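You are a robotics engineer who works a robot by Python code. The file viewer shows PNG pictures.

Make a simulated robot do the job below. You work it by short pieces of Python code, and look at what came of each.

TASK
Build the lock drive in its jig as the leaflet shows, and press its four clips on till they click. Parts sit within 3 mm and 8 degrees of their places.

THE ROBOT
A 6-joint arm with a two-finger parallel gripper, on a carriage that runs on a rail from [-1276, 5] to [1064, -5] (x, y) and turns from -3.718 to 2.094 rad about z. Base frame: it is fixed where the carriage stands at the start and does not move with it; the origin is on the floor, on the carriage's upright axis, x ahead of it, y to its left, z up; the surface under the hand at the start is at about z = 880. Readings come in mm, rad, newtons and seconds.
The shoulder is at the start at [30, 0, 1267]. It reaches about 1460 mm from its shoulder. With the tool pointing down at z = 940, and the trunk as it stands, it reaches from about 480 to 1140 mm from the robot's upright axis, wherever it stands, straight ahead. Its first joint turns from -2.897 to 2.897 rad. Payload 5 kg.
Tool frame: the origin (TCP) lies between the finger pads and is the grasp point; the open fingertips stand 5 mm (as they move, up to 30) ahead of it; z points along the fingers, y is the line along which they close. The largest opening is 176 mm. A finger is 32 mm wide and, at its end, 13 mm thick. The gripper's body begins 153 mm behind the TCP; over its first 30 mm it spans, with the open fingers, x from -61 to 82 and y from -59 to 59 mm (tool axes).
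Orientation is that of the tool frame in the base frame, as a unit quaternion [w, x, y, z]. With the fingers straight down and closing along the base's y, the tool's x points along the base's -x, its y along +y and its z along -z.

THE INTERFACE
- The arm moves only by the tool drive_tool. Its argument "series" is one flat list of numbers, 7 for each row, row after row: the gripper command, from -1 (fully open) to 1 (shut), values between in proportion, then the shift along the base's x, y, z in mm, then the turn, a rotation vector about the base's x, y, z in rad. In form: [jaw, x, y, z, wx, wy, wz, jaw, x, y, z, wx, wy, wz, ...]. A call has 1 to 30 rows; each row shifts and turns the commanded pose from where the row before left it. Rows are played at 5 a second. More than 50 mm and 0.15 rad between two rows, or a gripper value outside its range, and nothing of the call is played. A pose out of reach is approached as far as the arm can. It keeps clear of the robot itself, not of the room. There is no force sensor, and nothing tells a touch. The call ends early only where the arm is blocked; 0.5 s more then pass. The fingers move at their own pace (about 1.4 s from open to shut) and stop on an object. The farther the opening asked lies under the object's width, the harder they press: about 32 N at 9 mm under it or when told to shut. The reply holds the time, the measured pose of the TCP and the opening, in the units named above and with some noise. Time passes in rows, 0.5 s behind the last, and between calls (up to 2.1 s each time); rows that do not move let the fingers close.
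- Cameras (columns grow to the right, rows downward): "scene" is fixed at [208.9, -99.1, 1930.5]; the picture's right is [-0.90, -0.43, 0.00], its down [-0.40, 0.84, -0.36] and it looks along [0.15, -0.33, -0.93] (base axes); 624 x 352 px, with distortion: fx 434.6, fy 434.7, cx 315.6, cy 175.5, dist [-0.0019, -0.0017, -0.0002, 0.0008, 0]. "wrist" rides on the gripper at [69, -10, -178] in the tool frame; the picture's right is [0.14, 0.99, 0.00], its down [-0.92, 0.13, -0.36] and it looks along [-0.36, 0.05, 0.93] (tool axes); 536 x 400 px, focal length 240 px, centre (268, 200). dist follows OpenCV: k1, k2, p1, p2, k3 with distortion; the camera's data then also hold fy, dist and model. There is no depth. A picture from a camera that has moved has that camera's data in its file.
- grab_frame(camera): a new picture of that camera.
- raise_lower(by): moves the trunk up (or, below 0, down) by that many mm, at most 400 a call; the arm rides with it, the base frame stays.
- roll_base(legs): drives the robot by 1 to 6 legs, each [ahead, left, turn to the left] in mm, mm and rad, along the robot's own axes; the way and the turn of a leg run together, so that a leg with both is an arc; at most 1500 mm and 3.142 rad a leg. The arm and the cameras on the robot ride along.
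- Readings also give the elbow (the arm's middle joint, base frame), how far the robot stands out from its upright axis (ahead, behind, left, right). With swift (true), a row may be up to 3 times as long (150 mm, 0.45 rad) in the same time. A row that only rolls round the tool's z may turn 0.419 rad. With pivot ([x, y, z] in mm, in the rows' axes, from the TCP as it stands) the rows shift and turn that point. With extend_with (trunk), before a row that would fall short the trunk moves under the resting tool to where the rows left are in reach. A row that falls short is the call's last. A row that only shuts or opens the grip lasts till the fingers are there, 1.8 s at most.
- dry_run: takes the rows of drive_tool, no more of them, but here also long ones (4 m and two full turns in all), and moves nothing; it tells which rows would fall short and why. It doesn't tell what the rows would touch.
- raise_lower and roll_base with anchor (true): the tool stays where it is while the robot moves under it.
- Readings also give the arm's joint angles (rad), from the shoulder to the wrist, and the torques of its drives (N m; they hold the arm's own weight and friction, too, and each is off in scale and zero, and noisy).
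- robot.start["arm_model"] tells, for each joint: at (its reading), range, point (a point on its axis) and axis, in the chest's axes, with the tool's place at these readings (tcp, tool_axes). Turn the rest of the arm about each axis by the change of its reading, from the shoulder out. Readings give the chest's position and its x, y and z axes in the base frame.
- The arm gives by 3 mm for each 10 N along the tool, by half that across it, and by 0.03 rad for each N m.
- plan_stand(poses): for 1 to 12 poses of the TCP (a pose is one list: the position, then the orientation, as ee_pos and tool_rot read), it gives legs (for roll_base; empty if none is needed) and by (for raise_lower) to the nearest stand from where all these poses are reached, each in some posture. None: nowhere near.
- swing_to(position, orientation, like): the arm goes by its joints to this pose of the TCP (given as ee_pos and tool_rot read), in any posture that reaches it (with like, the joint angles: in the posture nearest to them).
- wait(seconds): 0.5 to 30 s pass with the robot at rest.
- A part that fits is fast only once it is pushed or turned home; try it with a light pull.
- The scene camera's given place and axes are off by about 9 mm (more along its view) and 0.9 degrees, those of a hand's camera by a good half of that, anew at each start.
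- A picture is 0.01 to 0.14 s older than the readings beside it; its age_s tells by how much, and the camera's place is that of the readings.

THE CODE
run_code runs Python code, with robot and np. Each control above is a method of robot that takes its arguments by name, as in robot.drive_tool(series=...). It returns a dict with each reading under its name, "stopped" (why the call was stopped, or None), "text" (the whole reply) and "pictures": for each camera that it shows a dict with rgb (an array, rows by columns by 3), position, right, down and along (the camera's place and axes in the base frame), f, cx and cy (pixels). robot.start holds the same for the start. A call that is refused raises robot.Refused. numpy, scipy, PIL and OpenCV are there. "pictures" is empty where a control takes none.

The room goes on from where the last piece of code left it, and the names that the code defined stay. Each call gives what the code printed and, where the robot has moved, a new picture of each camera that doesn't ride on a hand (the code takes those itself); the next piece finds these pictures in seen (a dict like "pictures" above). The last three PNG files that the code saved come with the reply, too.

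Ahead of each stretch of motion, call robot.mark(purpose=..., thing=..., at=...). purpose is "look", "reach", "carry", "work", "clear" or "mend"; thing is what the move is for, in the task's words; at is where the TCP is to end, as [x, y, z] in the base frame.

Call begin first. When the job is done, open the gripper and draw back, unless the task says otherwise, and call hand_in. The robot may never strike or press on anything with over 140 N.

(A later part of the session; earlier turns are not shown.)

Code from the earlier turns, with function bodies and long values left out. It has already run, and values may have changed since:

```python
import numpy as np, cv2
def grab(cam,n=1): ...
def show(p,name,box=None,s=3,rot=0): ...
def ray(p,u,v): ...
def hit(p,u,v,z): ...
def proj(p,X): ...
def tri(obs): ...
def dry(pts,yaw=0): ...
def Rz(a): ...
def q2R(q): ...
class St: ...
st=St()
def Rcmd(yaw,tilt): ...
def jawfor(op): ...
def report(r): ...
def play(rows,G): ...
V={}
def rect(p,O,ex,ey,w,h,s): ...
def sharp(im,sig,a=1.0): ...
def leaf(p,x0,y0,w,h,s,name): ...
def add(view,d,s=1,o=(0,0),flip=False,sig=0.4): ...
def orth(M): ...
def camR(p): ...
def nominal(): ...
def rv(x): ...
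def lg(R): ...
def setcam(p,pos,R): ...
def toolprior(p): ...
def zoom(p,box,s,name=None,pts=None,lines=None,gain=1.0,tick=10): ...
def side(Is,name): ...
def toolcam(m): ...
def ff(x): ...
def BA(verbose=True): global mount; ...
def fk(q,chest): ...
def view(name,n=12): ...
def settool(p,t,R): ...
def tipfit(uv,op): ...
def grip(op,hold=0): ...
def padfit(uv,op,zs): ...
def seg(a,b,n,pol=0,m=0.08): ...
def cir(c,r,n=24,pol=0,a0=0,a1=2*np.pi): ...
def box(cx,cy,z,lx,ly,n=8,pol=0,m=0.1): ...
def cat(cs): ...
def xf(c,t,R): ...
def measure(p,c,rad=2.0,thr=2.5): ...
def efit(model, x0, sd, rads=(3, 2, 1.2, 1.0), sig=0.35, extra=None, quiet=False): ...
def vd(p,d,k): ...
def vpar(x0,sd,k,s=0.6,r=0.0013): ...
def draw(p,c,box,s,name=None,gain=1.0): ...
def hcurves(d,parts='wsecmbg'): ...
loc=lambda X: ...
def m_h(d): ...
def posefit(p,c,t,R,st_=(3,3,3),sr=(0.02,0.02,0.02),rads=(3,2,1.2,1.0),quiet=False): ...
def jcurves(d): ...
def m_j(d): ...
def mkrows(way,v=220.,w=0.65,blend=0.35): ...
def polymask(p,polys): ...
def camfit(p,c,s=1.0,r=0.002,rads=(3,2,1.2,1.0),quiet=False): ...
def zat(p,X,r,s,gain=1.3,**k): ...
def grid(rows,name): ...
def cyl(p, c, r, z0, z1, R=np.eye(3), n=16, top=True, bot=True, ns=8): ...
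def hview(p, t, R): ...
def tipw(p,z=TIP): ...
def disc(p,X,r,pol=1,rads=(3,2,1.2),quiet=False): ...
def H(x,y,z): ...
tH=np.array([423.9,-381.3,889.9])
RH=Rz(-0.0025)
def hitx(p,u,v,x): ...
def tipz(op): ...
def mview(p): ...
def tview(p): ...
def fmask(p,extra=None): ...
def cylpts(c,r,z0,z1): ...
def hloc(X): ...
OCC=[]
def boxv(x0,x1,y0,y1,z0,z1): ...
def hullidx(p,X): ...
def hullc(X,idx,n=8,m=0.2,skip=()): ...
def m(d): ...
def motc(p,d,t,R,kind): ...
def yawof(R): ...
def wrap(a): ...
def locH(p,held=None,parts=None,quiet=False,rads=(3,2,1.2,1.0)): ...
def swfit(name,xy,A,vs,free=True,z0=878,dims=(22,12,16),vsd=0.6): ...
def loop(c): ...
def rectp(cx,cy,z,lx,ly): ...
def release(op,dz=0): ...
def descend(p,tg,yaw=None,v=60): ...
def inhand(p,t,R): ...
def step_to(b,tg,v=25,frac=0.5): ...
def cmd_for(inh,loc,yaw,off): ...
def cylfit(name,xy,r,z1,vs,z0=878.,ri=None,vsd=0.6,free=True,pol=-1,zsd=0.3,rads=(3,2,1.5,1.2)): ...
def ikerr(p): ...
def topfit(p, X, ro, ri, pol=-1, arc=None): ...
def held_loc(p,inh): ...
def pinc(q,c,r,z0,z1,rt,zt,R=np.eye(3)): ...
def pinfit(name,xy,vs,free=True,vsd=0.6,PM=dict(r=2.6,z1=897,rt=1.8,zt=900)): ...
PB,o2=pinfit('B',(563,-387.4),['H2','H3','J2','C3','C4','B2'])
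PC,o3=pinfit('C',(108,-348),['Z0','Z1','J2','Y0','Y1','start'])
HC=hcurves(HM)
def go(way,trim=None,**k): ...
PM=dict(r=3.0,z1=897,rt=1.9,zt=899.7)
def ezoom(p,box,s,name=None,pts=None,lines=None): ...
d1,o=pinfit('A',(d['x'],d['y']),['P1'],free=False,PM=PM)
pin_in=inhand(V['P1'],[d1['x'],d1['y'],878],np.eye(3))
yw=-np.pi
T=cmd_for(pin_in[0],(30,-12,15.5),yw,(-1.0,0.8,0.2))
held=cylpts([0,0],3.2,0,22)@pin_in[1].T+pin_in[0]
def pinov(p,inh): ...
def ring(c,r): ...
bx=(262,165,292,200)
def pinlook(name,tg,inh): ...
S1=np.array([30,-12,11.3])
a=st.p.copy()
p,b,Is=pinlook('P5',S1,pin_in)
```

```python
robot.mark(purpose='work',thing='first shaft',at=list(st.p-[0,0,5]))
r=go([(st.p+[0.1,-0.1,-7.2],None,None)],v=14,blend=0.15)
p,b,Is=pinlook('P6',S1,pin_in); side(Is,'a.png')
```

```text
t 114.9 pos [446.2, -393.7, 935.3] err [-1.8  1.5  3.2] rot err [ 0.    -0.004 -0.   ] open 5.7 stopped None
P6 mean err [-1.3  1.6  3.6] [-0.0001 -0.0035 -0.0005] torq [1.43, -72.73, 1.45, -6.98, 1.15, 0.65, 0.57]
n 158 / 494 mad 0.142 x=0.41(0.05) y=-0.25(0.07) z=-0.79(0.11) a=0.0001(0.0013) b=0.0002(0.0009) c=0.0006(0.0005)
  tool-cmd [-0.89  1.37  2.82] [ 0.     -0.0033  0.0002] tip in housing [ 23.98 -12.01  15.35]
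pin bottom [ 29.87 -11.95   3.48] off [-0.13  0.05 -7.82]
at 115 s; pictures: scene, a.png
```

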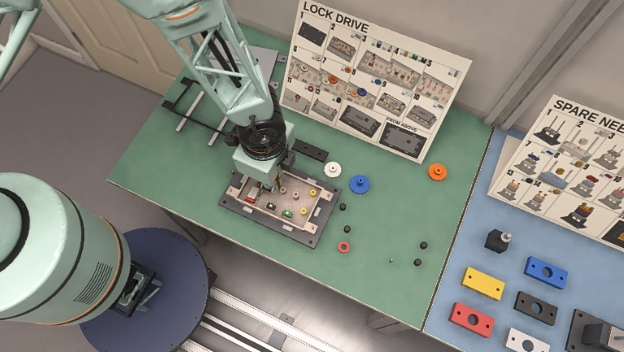

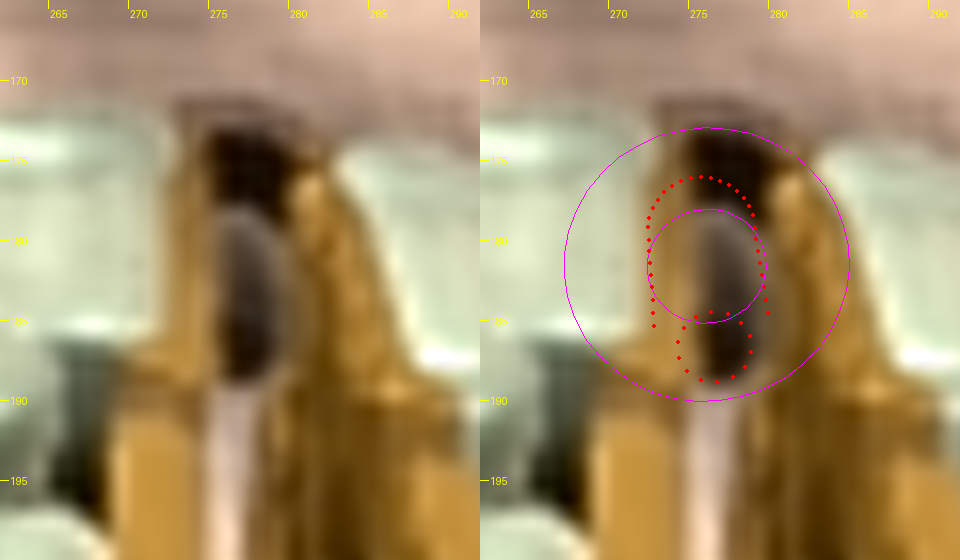

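```python
robot.mark(purpose='clear',thing='first shaft',at=[448,-395,975])
release(16,2.3)
OCC.append(cylpts(H(30,-12,0),3.2,901,916))
B=np.array([PC['x']-6+0.5,PC['y']-0.8]); robot.mark(purpose='reach',thing='second shaft',at=[B[0],B[1],920])
r=go([(st.p+[0,0,18],None,None,dict(v=80)),(st.p+[-3,0,42],None,None),((B[0]+25,B[1]-3,974),-np.pi,16),((B[0],B[1],962),None,None),((B[0],B[1],940),None,None,dict(v=60))])
p=view('Q0',30); d,o=pinfit('C',(PC['x'],PC['y']),['Q0'],free=False,PM=PM); print(tipw(p))
c=pinc(p,[d['x'],d['y'],0],3,878,897,1.9,899.7)
side([ezoom(p,bx,20),ezoom(p,bx,20,pts=proj(p,c[0]))],'a.png')
```

```text
t 115.9 pos [446.6, -395.1, 932.9] err [-1.4  0.1 -1.5] rot err [ 0.    -0.004  0.002] open 16.1 stopped None
t 119.0 pos [102.4, -347.0, 939.6] err [-0.6  1.1 -0.4] rot err [ 0.    -0.004  0.002] open 16.1 stopped None
Q0 mean err [-0.3  1.1 -0.4] [-0.0003 -0.0047  0.0006] torq [0.62, -106.43, 1.39, -23.01, 0.8, 0.56, 0.95]
C {'x': 108.89, 'y': -349.22, 'r': 3.0, 'z0': 878.0, 'rt': 1.9, 'zt': 899.7}
[ 103.35839789 -346.57296432  909.91114169]
at 119 s; pictures: scene, a.png
```

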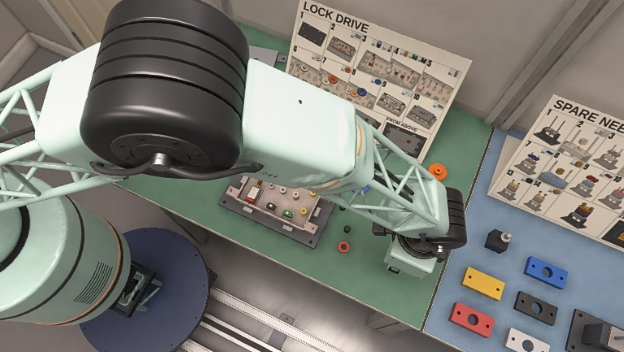

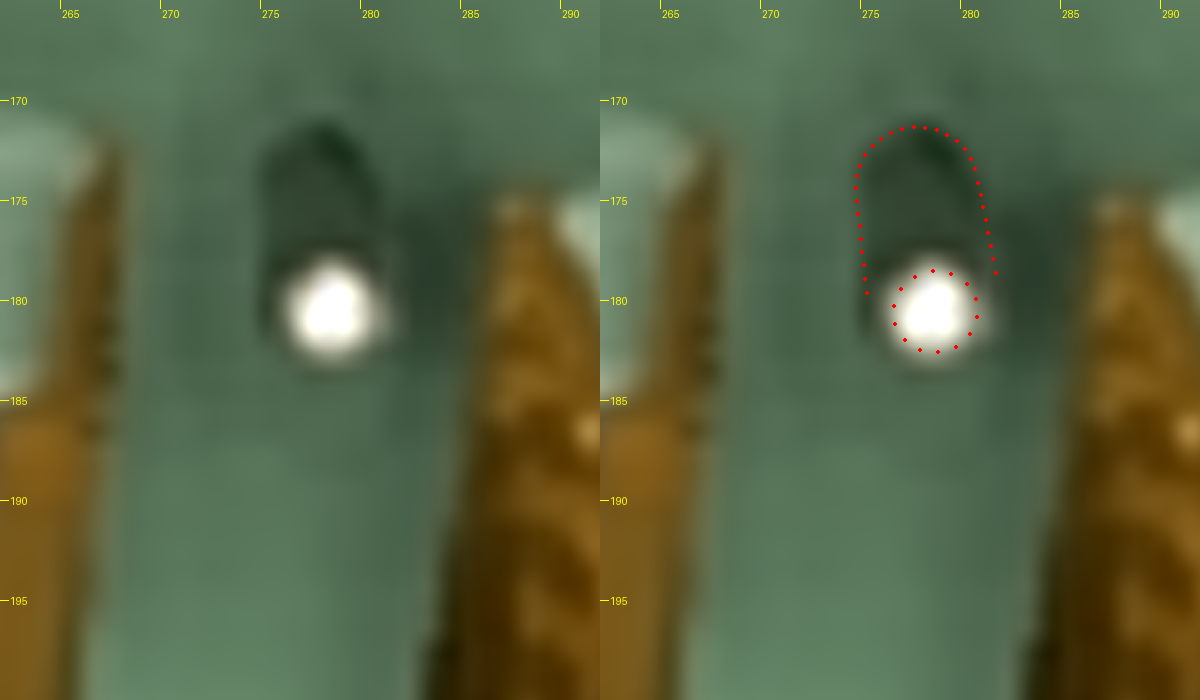

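```python
def pin_pick(n0,d,off=6,zt=890):
    descend(V[n0+'0'],[d['x']-off,d['y'],zt],v=45)
    p=view(n0+'1',30); d1,o=pinfit(n0,(d['x'],d['y']),[n0+'1'],free=False,PM=PM); e=np.array([d1['x'],d1['y'],899.7])-tipw(p); print('pin-tip',e.round(2))
    c=pinc(p,[d1['x'],d1['y'],0],3,878,897,1.9,899.7)
    return p,d1,e,[ezoom(p,bx,16,pts=proj(p,c[0]))]
p,d1,e,Is=pin_pick('Q',d)
S2=np.array([-3,-12,19.7]);S3=np.array([-39,-12,28.2])
def pin_carry(n0,p,d1,S,name):
    global held
    inh=inhand(p,[d1['x'],d1['y'],878],np.eye(3)); print(inh[0]); inh[0][1]=-0.47
    grip(0)
    T=cmd_for(inh[0],S+[0,0,3.5],-np.pi,OFF); u=(T-st.p)[:2]; u/=np.linalg.norm(u); ZZ=max(984,T[2]+22)
    robot.mark(purpose='carry',thing=name,at=list(T-[0,0,11]))
    go([(st.p+[0,0,25],None,None,dict(v=100)),((*(st.p[:2]+u*18),ZZ),None,None),((*(T[:2]-u*10),ZZ),-np.pi,None),((T[0],T[1],ZZ-10),None,None),(T,None,None,dict(v=45))])
    held=cylpts([0,0],3.2,0,22)@inh[1].T+inh[0]
    return (inh,)+pinlook(n0+'3',S,inh)
OFF=(-0.6,1.0,0.2)
if abs(e[1])<1.3 and 8<e[2]<12:
    pin_in,p,b,I2=pin_carry('Q',p,d1,S2,'second shaft'); Is+=I2
    zoom(p,(130,60,420,340),5,'b.png')
side(Is,'a.png')
```

```text
descend [ -0.46  -2.65 -19.91] 0
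t 120.3 pos [101.2, -349.6, 920.6] err [-1.3  1.2  0.5] rot err [ 0.    -0.004  0.002] open 16.1 stopped None
Q1 mean err [-1.1  1.5  0.6] [ 0.0012 -0.0027  0.0013] torq [0.48, -109.96, 1.63, -21.67, 0.96, 0.54, 0.75]
Q {'x': 107.92, 'y': -347.44, 'r': 3.0, 'z0': 878.0, 'rt': 1.9, 'zt': 899.7}
pin-tip [5.82 1.37 8.67]
at 120 s; pictures: scene, a.png
```

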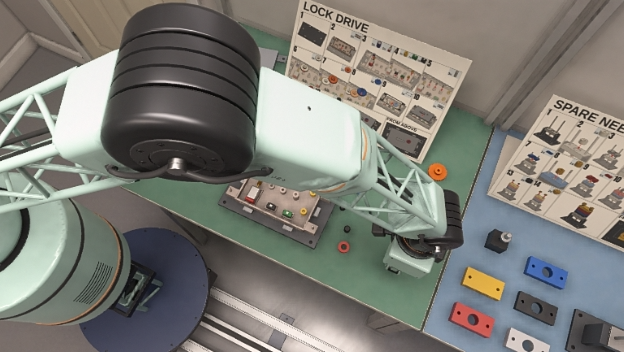

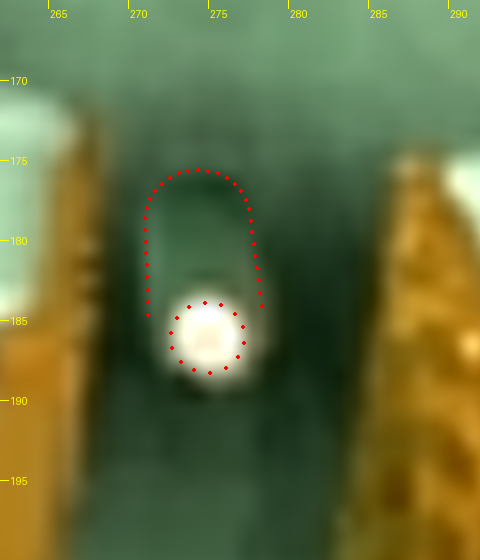

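```python
r=go([(st.p+[0,0.95,-1.0],None,None)],v=5,blend=0.1)
p=view('Q1',30); d1,o=pinfit('Q',(d1['x'],d1['y']),['Q1'],free=False,PM=PM); e=np.array([d1['x'],d1['y'],899.7])-tipw(p); print('pin-tip',e.round(2))
Is=[ezoom(p,bx,16,pts=proj(p,pinc(p,[d1['x'],d1['y'],0],3,878,897,1.9,899.7)[0]))]
if abs(e[1])<1.1 and 8<e[2]<12:
    pin_in,p,b,I2=pin_carry('Q',p,d1,S2,'second shaft'); Is+=I2
    zoom(p,(130,60,420,340),5,'b.png')
side(Is,'a.png')
```

```text
t 121.0 pos [100.7, -349.3, 918.6] err [-1.8  0.5 -0.5] rot err [ 0.    -0.002  0.002] open 16.1 stopped None
Q1 mean err [-0.7  1.3 -0. ] [ 0.     -0.0035  0.0018] torq [2.1, -107.87, 1.34, -22.16, 0.84, 0.56, 0.71]
Q {'x': 108.91, 'y': -347.9, 'r': 3.0, 'z0': 878.0, 'rt': 1.9, 'zt': 899.7}
pin-tip [ 6.43  0.14 10.32]
[ 6.98984418 -0.57698787 41.09761141]
t 121.8 pos [100.5, -349.2, 918.5] err [-2.   0.6 -0.6] rot err [ 0.    -0.004  0.002] open 5.8 stopped None
t 124.9 pos [413.3, -394.7, 954.7] err [-1.2  0.1  0.7] rot err [ 0.    -0.004  0.002] open 5.8 stopped None
Q3 mean err [-1.   0.7  0. ] [-0.0002 -0.0038  0.0014] torq [1.69, -83.63, 0.44, -12.74, 0.83, 0.43, 0.88]
n 180 / 494 mad 0.121 x=0.71(0.07) y=0.32(0.09) z=-0.30(0.12) a=0.0001(0.0013) b=-0.0003(0.0010) c=-0.0009(0.0005)
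  tool-cmd [-0.31  0.97 -0.28] [-0.0001 -0.0041  0.0006] tip in housing [ -8.98 -12.07  34.12]
pin bottom [ -2.54 -12.03  22.75] off [ 0.46 -0.03  3.05]
at 125 s; pictures: scene, b.png, a.png
```

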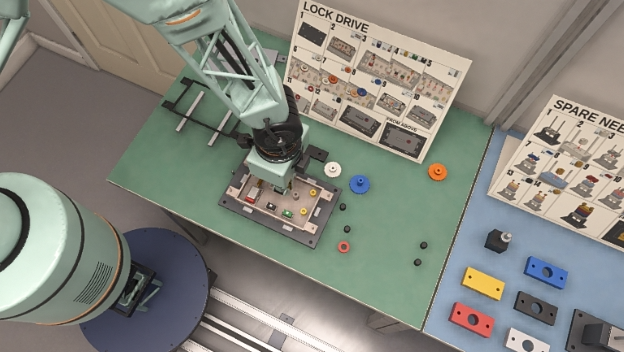

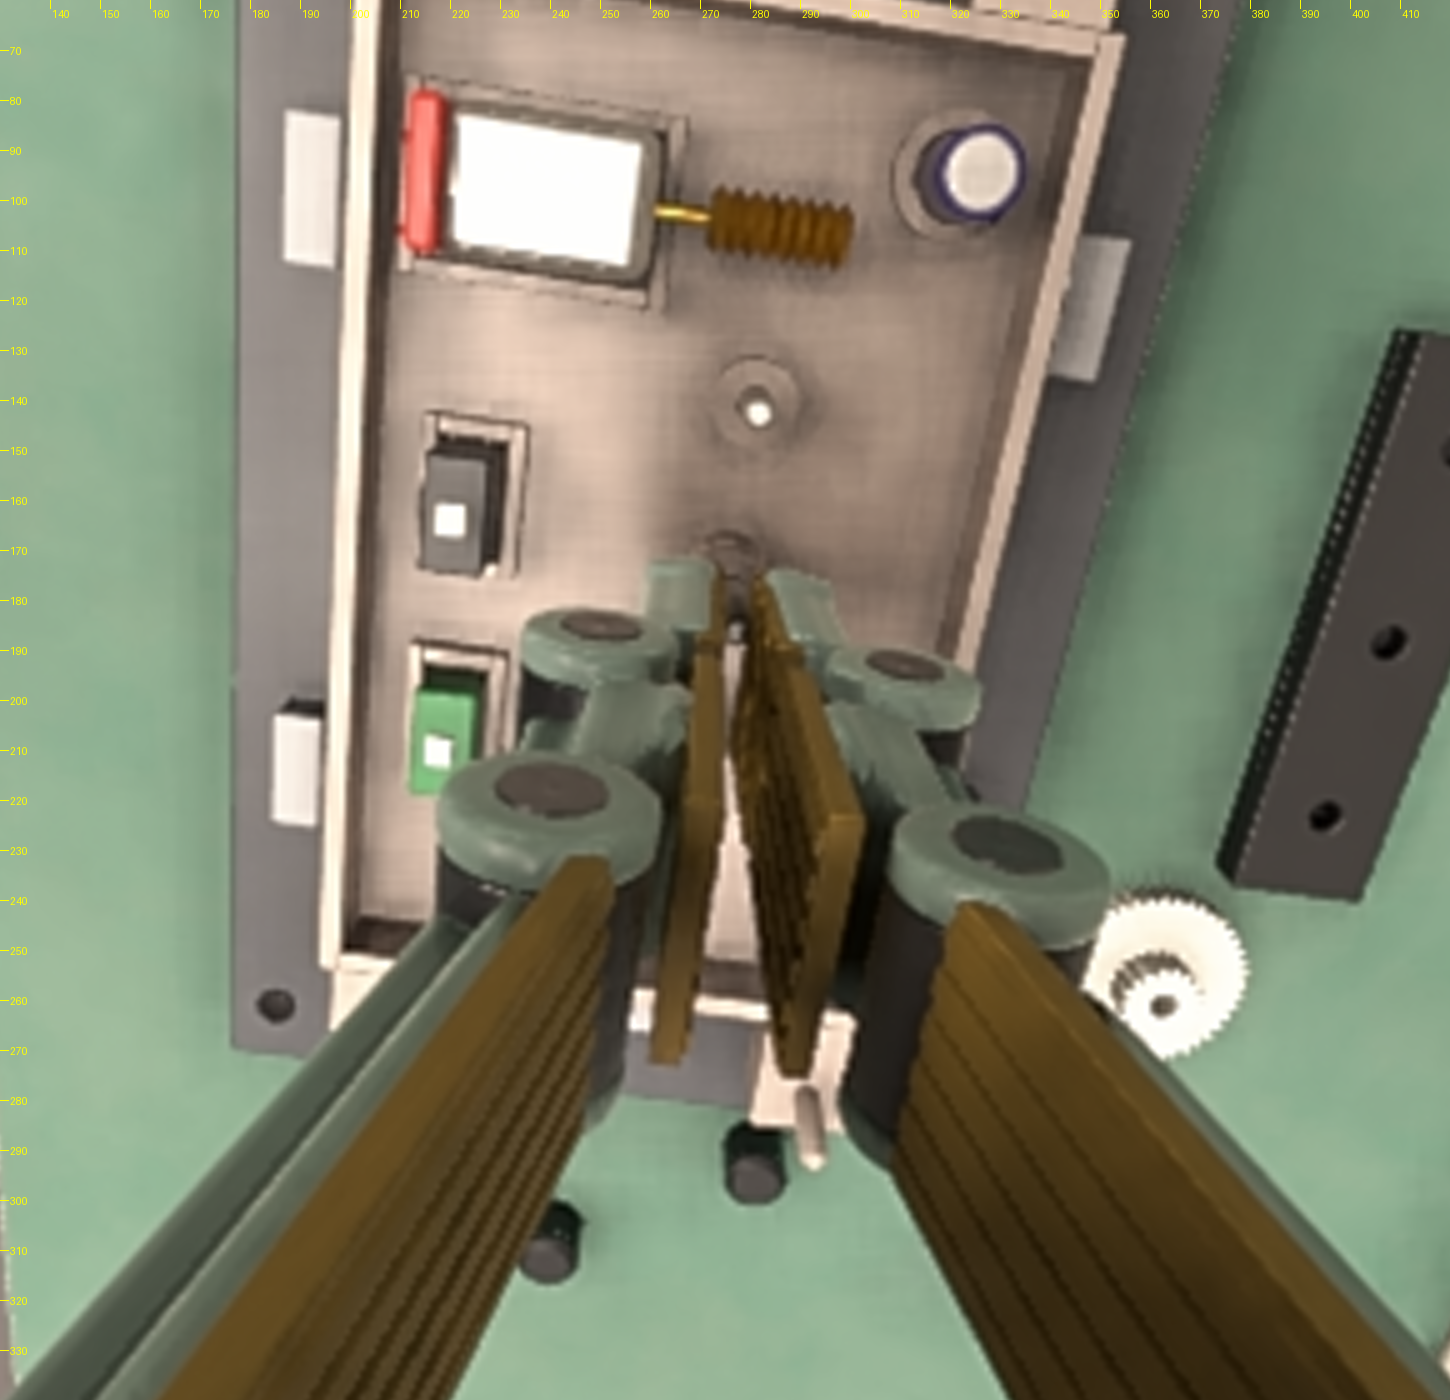

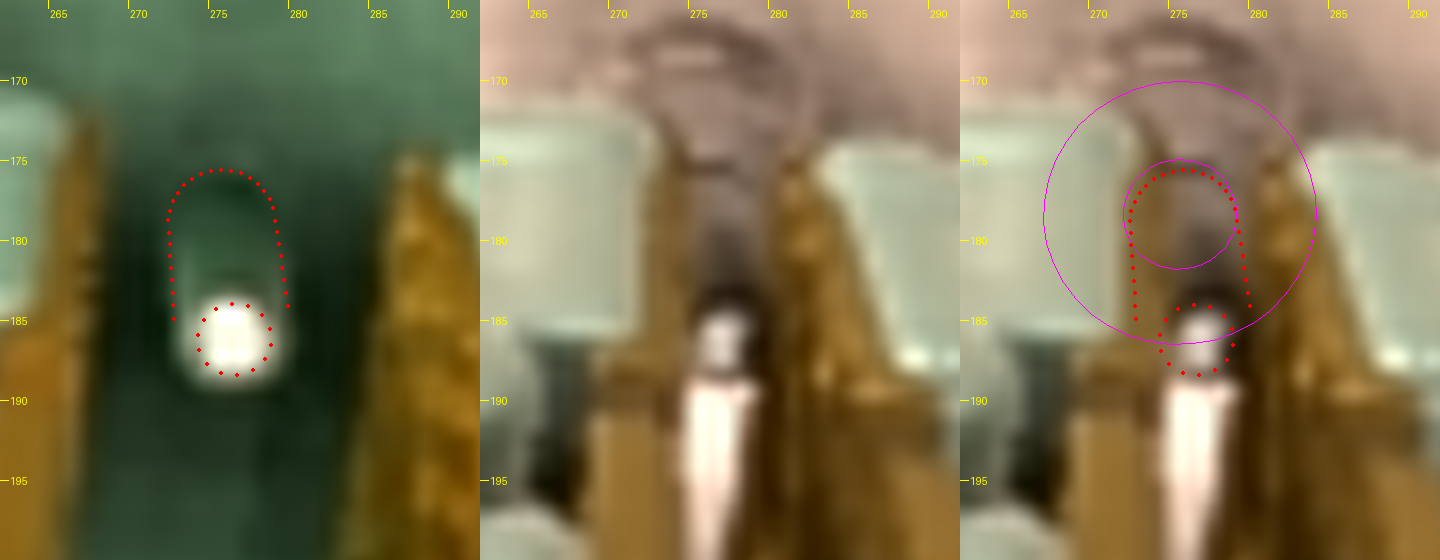

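```python
def feed(b,S,gain=0.7,depth=2.7):
    e=b-S; return step_to(b,[b[0]-gain*e[0],b[1]-gain*e[1],S[2]-depth],v=12,frac=0.3)
feed(b,S2)
p,b,Is=pinlook('Q4',S2,pin_in); side(Is,'a.png')
```

```text
t 126.1 pos [413.0, -393.6, 948.0] err [-1.2  1.1 -0.2] rot err [ 0.    -0.004 -0.   ] open 5.8 stopped None
Q4 mean err [-0.7  1.6 -0.6] [-0.0001 -0.0031  0.0006] torq [-0.39, -82.16, 1.11, -11.47, 0.99, 0.81, 0.77]
n 169 / 494 mad 0.111 x=-0.14(0.07) y=-0.35(0.08) z=-0.11(0.11) a=-0.0000(0.0012) b=-0.0005(0.0010) c=0.0001(0.0005)
  tool-cmd [-0.86  1.29 -0.69] [-0.0001 -0.0036  0.0007] tip in housing [ -9.86 -11.72  27.96]
pin bottom [ -3.43 -11.68  16.58] off [-0.43  0.32 -3.12]
at 126 s; pictures: scene, a.png
```

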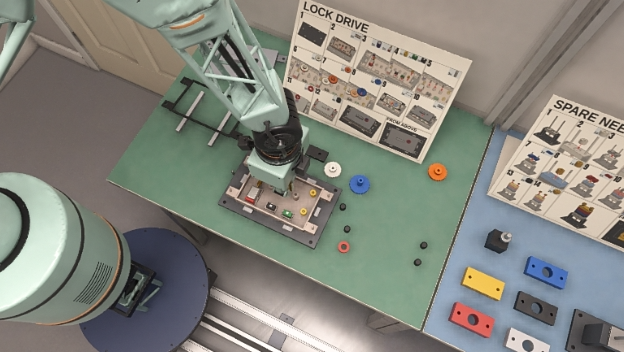

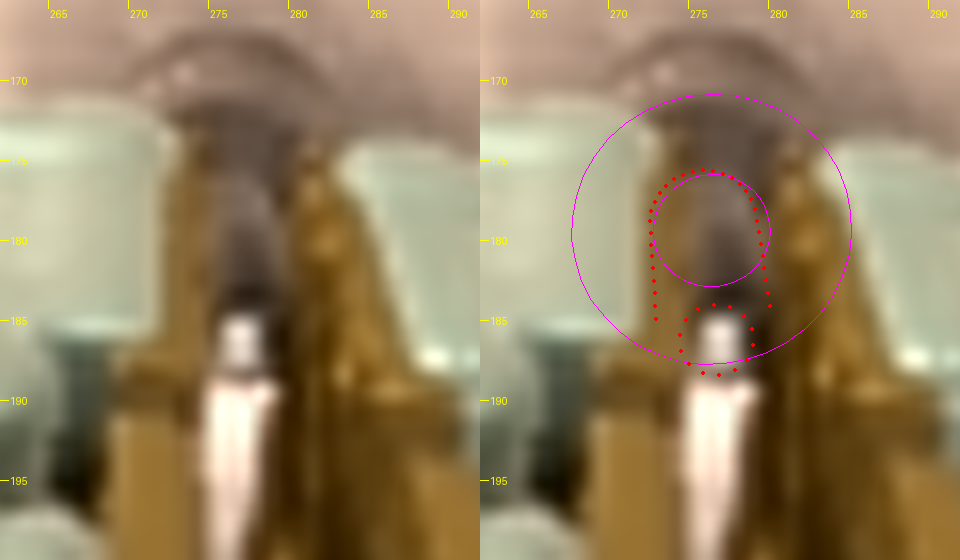

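```python
robot.mark(purpose='work',thing='second shaft',at=list(st.p-[0,0,5]))
r=go([(st.p+[0.25,-0.2,-7.3],None,None)],v=14,blend=0.15)
p,b,Is=pinlook('Q5',S2,pin_in); side(Is,'a.png')
```

```text
t 127.2 pos [412.9, -393.9, 943.1] err [-1.5  1.   2.2] rot err [ 0.    -0.004  0.002] open 5.8 stopped None
Q5 mean err [-1.3  1.3  2.1] [ 0.0005 -0.0033  0.0016] torq [-1.78, -73.86, -0.46, -11.03, 0.47, 0.63, 1.04]
n 176 / 494 mad 0.125 x=-0.01(0.07) y=-0.60(0.07) z=0.17(0.12) a=0.0002(0.0012) b=-0.0009(0.0010) c=0.0004(0.0005)
  tool-cmd [-1.35  0.74  2.22] [ 0.0006 -0.0042  0.002 ] tip in housing [-10.08 -12.46  23.57]
pin bottom [ -3.64 -12.4   12.2 ] off [-0.64 -0.4  -7.5 ]
at 127 s; pictures: scene, a.png
```

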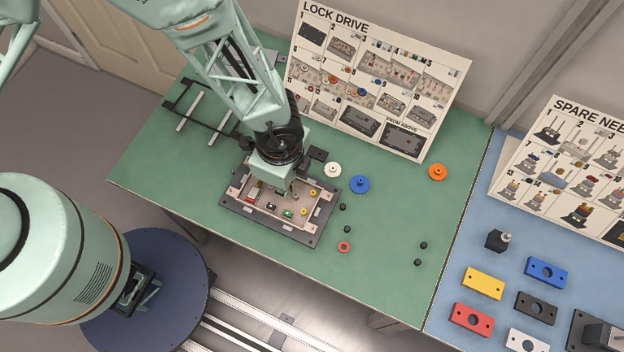

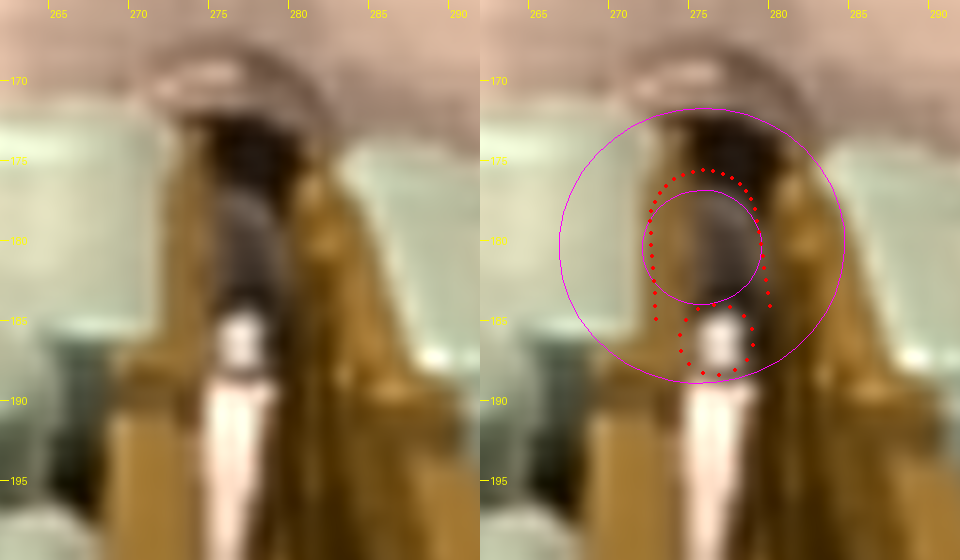

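```python
robot.mark(purpose='clear',thing='second shaft',at=[415,-395,982])
release(16,2.5)
OCC.append(cylpts(H(-3,-12,0),3.2,909,925))
r=go([(st.p+[0,0,20],None,None,dict(v=80)),((425,-394,984),None,None)],v=120,blend=0.3)
B=np.array([PB['x']-2,PB['y']-0.8]); robot.mark(purpose='reach',thing='third shaft',at=[B[0],B[1],921])
b0=np.array(r['chest position']); r=robot.roll_base(legs=[[90,-0.3,0]]); st.p+=np.array(r['chest position'])-b0; report(r); print(b0,r['chest position'],r['robot x, y, heading'])
r=go([((B[0]-4,B[1],982),None,None),((B[0],B[1],970),None,None),((B[0],B[1],941),None,None,dict(v=60))],v=160)
p=view('R0',30); t,R=locH(p); d,o=pinfit('B',(PB['x'],PB['y']),['R0'],free=False,PM=PM); print(tipw(p),r['joint angles'])
c=pinc(p,[d['x'],d['y'],0],3,878,897,1.9,899.7)
side([ezoom(p,bx,20),ezoom(p,bx,20,pts=proj(p,c[0]))],'a.png'); draw(mview(p),xf(HC,tH,RH),(130,120,420,400),5,'b.png')
```

```text
t 128.0 pos [413.2, -393.6, 943.1] err [-1.2  1.3 -0.3] rot err [-0.002 -0.    -0.002] open 16.1 stopped None
t 129.2 pos [423.3, -394.7, 984.2] err [-1.7 -0.7  0.2] rot err [-0.002  0.004 -0.   ] open 16.1 stopped None
t 130.5 pos [511.7, -394.4, 983.0] err [-0.8 -0.6 -1.4] rot err [-0.002  0.002 -0.   ] open 16.1 stopped None
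[ 857.9   -3.8 1266.6] [945.4, -3.6, 1267.0] [947.0, -3.0, -0.002]
t 132.7 pos [558.9, -389.1, 940.3] err [-2.2 -1.2 -0.7] rot err [-0.002 -0.    -0.   ] open 16.1 stopped None
R0 mean err [-1.4 -1.  -0.2] [-0.0015  0.0003 -0.0001] torq [1.36, -78.64, -0.2, -10.82, 0.94, 0.64, 0.9]
n 102 / 494 mad 0.118 x=1.02(0.18) y=-0.02(0.14) z=0.17(0.31) a=-0.0000(0.0013) b=-0.0003(0.0010) c=0.0010(0.0008)
  tool-cmd [-0.34 -0.99 -0.01] [-0.0015  0.      0.0009] tip in housing [137.46  -6.83  21.39]
B {'x': 562.89, 'y': -386.58, 'r': 3.0, 'z0': 878.0, 'rt': 1.9, 'zt': 899.7}
[ 561.33977327 -388.47710252  911.28795374] [2.396, 0.703, 0.0, 2.293, 0.005, 0.145, 0.738]
at 133 s; pictures: scene, a.png, b.png
```

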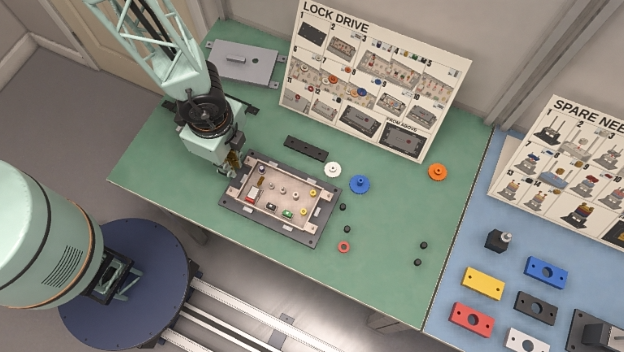

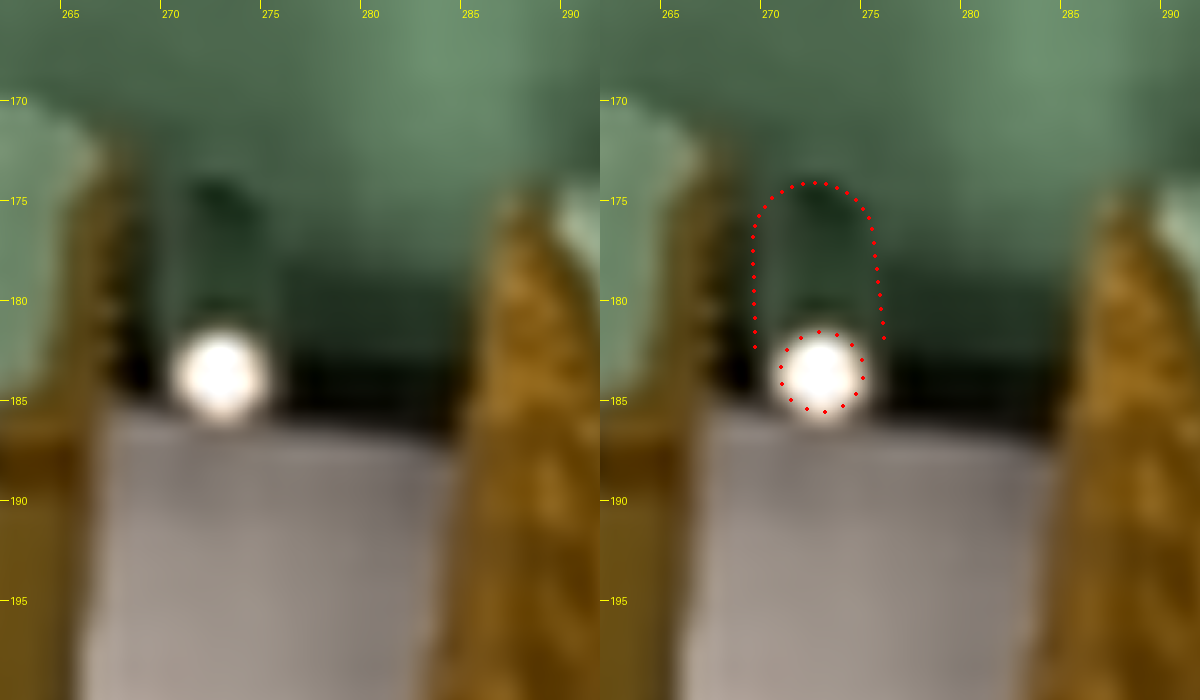

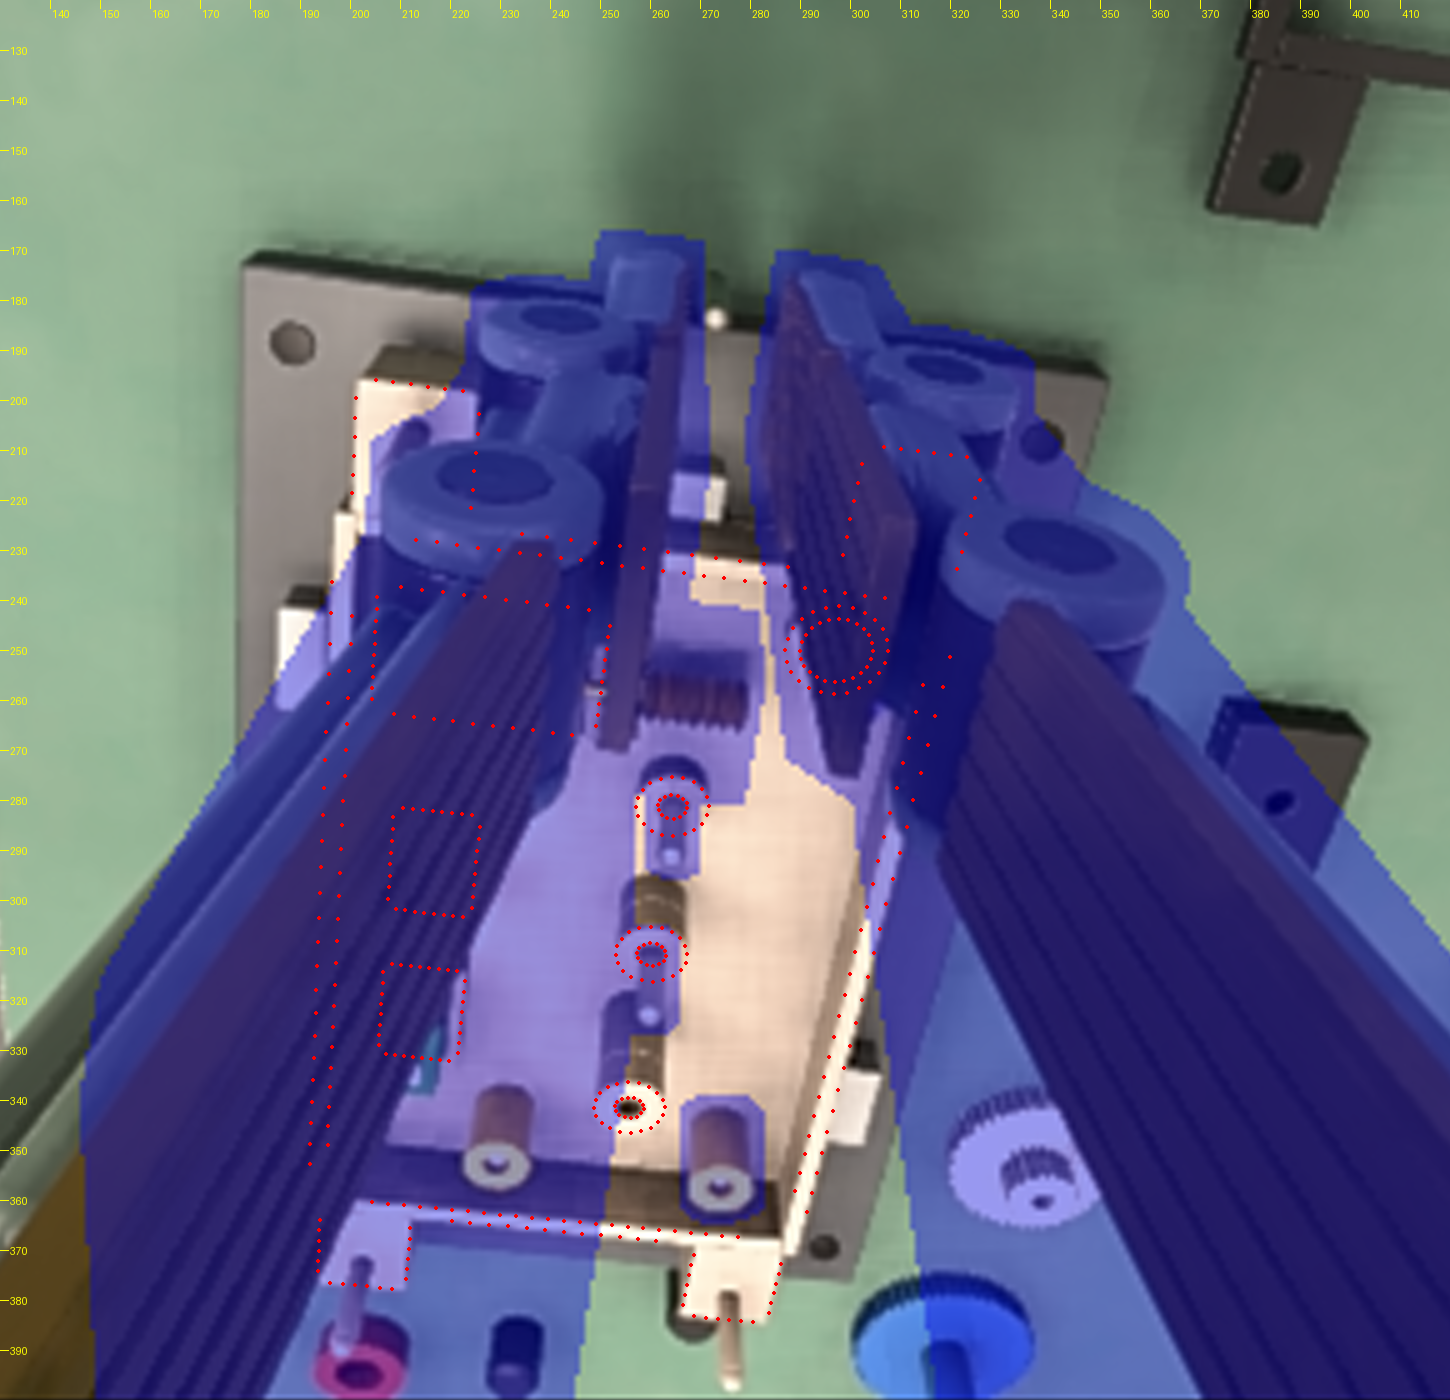

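```python
dd=dict(d); dd['y']=d['y']-0.3
p,d1,e,Is=pin_pick('R',dd,off=2,zt=891.8)
OFF=(-0.3,-0.6,0.0)
if abs(e[1])<1.1 and 6<e[2]<10:
    pin_in,p,b,I2=pin_carry('R',p,d1,S3,'third shaft'); Is+=I2
    zoom(p,(130,20,420,300),5,'b.png')
side(Is,'a.png')
```

```text
descend [ -0.45   1.6  -19.49] 0
t 133.9 pos [559.9, -388.5, 921.0] err [-0.7 -2.2 -0.5] rot err [ 0.  0. -0.] open 16.1 stopped None
R1 mean err [-0.1 -1.8 -1. ] [-0.0003 -0.0003  0.    ] torq [1.91, -81.47, 0.5, -8.46, 0.75, 0.68, 0.8]
R {'x': 562.77, 'y': -387.17, 'r': 3.0, 'z0': 878.0, 'rt': 1.9, 'zt': 899.7}
pin-tip [1.66 0.48 8.88]
[ 2.2592222  -0.93696393 42.52318505]
t 134.7 pos [559.9, -388.5, 921.2] err [-0.7 -2.2 -0.3] rot err [-0.002 -0.    -0.   ] open 6.0 stopped None
t 137.0 pos [380.6, -394.7, 962.2] err [-2.3 -1.6 -1.9] rot err [0.    0.    0.002] open 6.0 stopped None
R3 mean err [-1.7 -0.4 -1.7] [ 0.0001 -0.0002  0.0015] torq [1.4, -92.6, 1.9, -18.35, 0.84, 0.74, 0.91]
n 176 / 494 mad 0.103 x=0.08(0.09) y=-0.55(0.10) z=1.03(0.14) a=-0.0001(0.0012) b=-0.0001(0.0011) c=-0.0000(0.0006)
  tool-cmd [-1.6  -0.97 -0.66] [ 0.     -0.0003  0.0015] tip in housing [-41.95 -12.4   43.86]
pin bottom [-40.29 -12.37  31.04] off [-1.29 -0.37  2.84]
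at 137 s; pictures: scene, b.png, a.png
```

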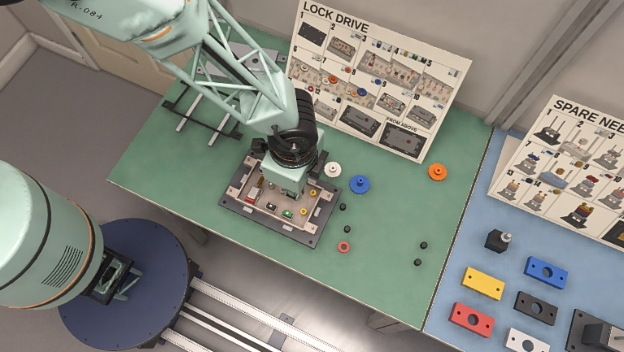

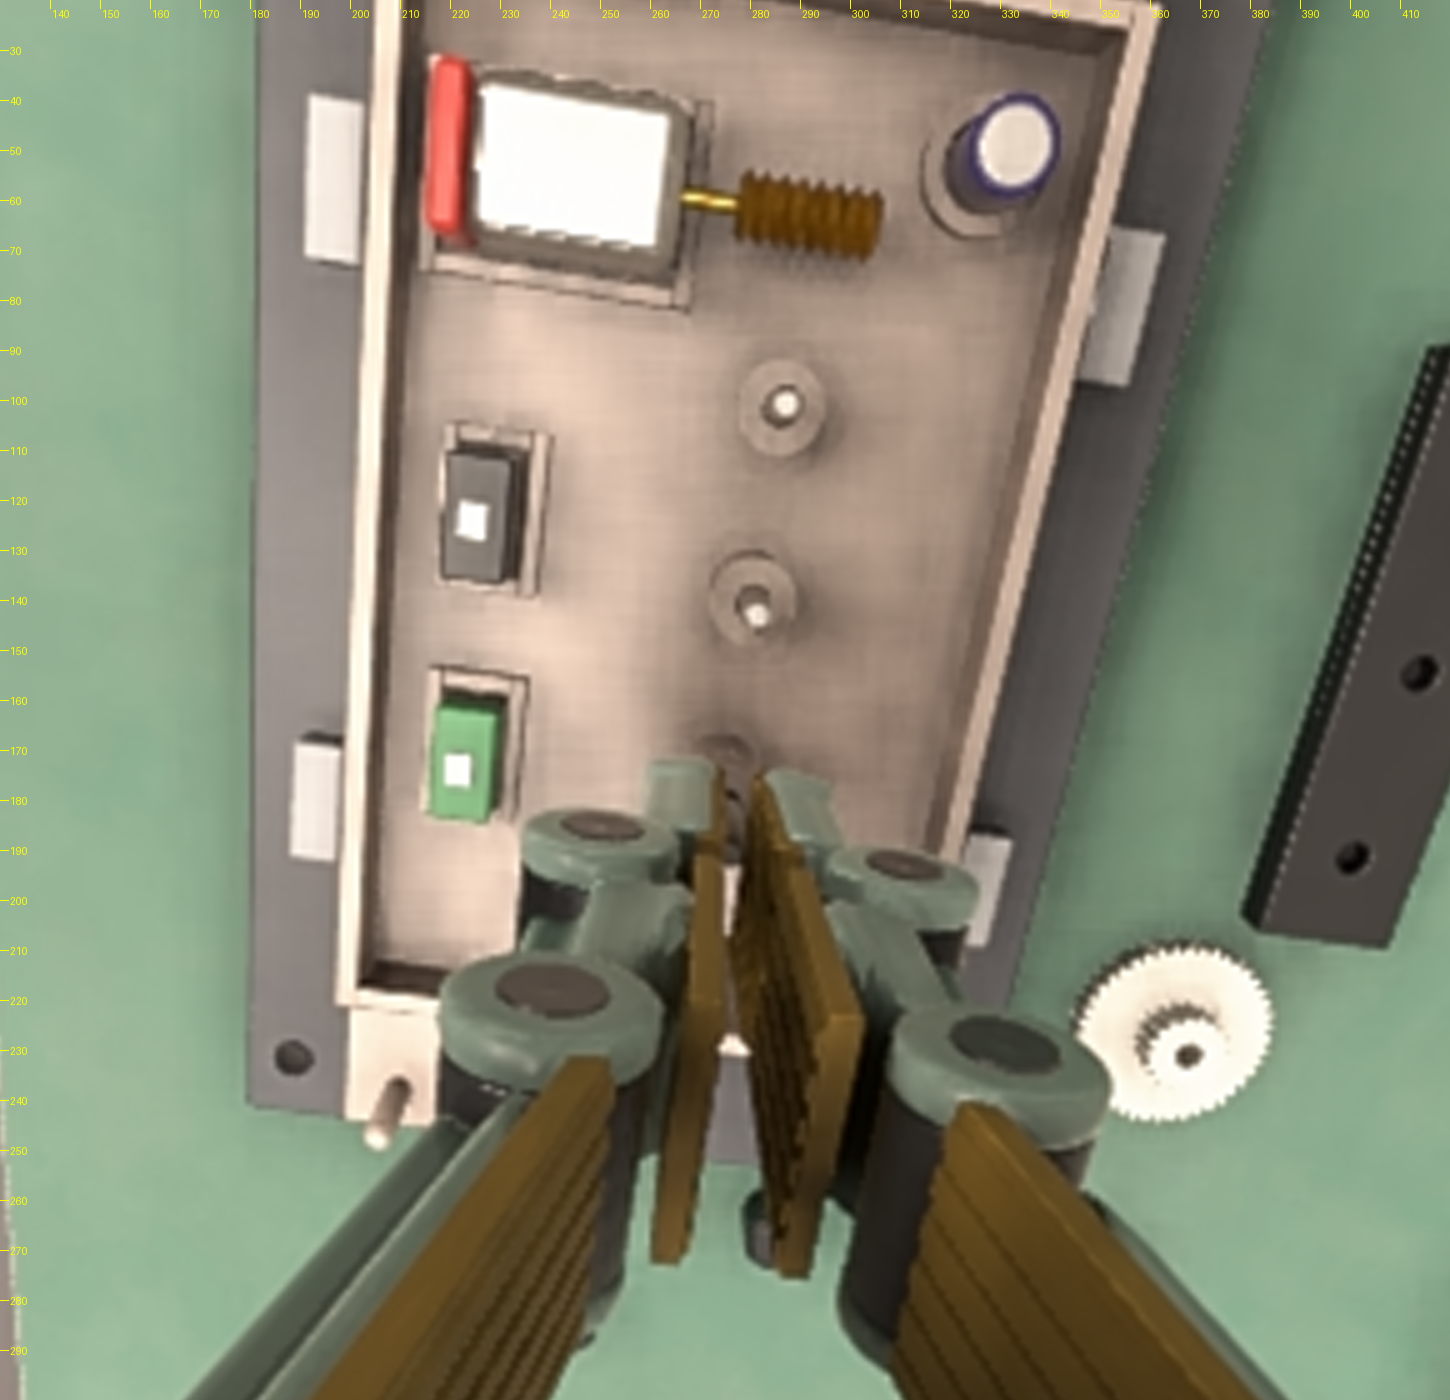

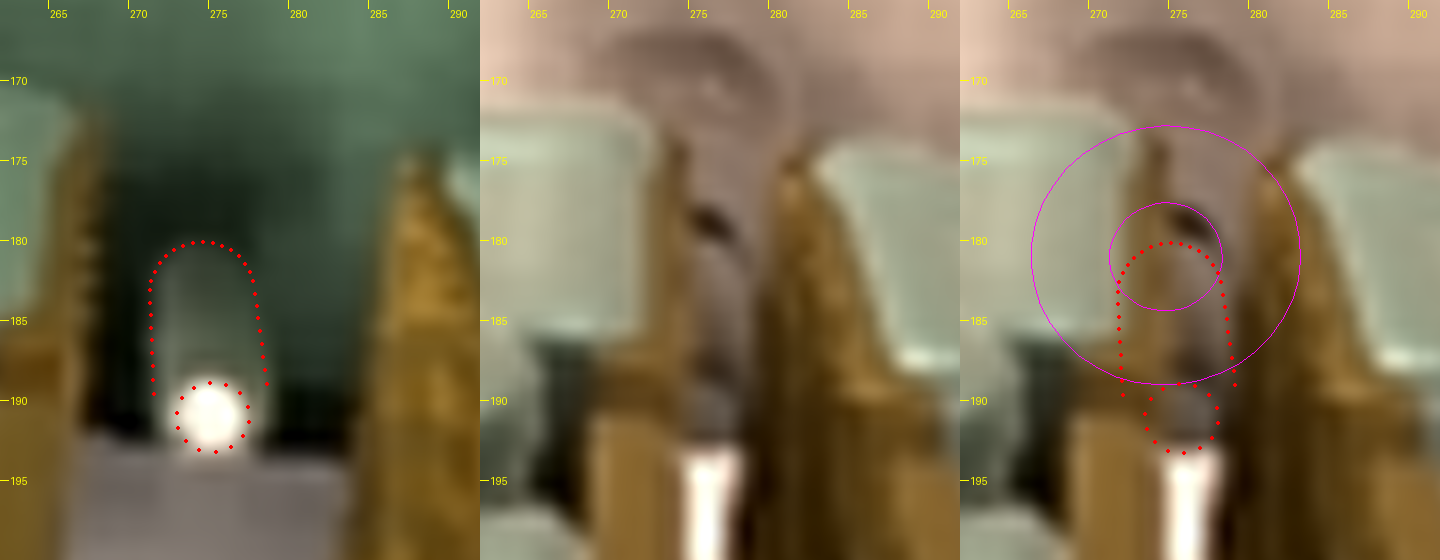

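```python
import inspect
robot.mark(purpose='carry',thing='third shaft',at=[384,-393,958])
feed(b,S3,gain=0.85)
p,b,Is=pinlook('R4',S3,pin_in)
side(Is,'a.png')
```

```text
t 138.0 pos [381.4, -395.6, 958.5] err [-2.6 -2.8 -0.1] rot err [0.    0.    0.002] open 6.0 stopped None
R4 mean err [-2.4 -1.9 -0. ] [ 0.0001 -0.0001  0.001 ] torq [0.9, -91.58, 1.29, -18.12, 1.12, 0.65, 0.64]
n 185 / 494 mad 0.121 x=0.31(0.09) y=0.63(0.09) z=-0.18(0.13) a=-0.0002(0.0012) b=-0.0001(0.0011) c=0.0003(0.0006)
  tool-cmd [-2.05 -1.28 -0.23] [-0.0001 -0.0002  0.0013] tip in housing [-41.3  -12.4   38.75]
pin bottom [-39.64 -12.37  25.93] off [-0.64 -0.37 -2.27]
at 138 s; pictures: scene, a.png
```

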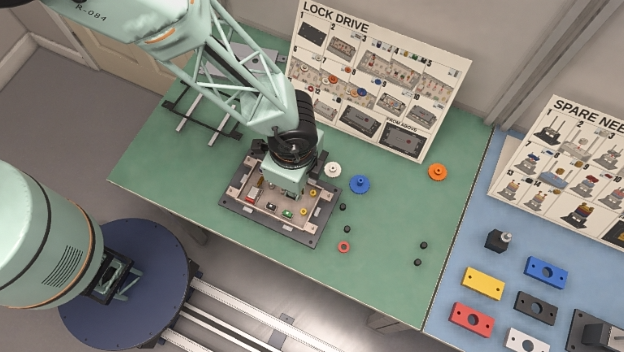

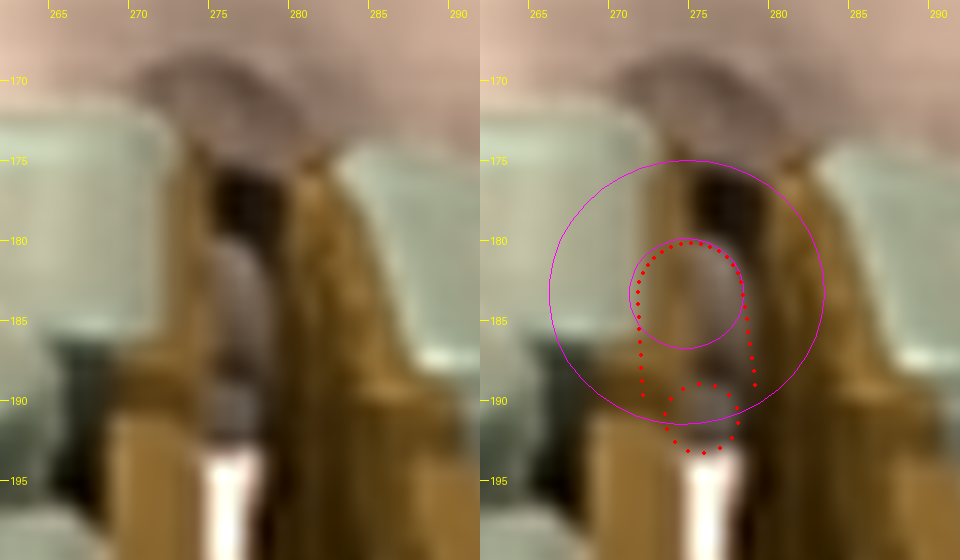

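```python
robot.mark(purpose='work',thing='third shaft',at=[384,-393,951])
go([(st.p+[0.35,0.2,-7.3],None,None)],v=14)
p,b,Is=pinlook('R5',S3,pin_in)
side(Is,'a.png')
```

```text
t 139.0 pos [382.6, -393.2, 953.4] err [-1.8 -0.6  2.1] rot err [-0.004  0.006  0.002] open 6.0 stopped None
R5 mean err [-2.3 -0.1  2.5] [-0.0038  0.0055  0.0009] torq [0.0, -82.29, 0.23, -14.37, 1.11, 1.54, 0.69]
n 178 / 494 mad 0.113 x=0.49(0.08) y=-0.83(0.09) z=-0.01(0.14) a=-0.0002(0.0013) b=-0.0013(0.0011) c=0.0001(0.0006)
  tool-cmd [-1.78 -0.97  2.49] [-0.0039  0.0042  0.0011] tip in housing [-40.81 -12.    34.17]
pin bottom [-39.21 -12.02  21.34] off [-0.21 -0.02 -6.86]
at 139 s; pictures: scene, a.png
```

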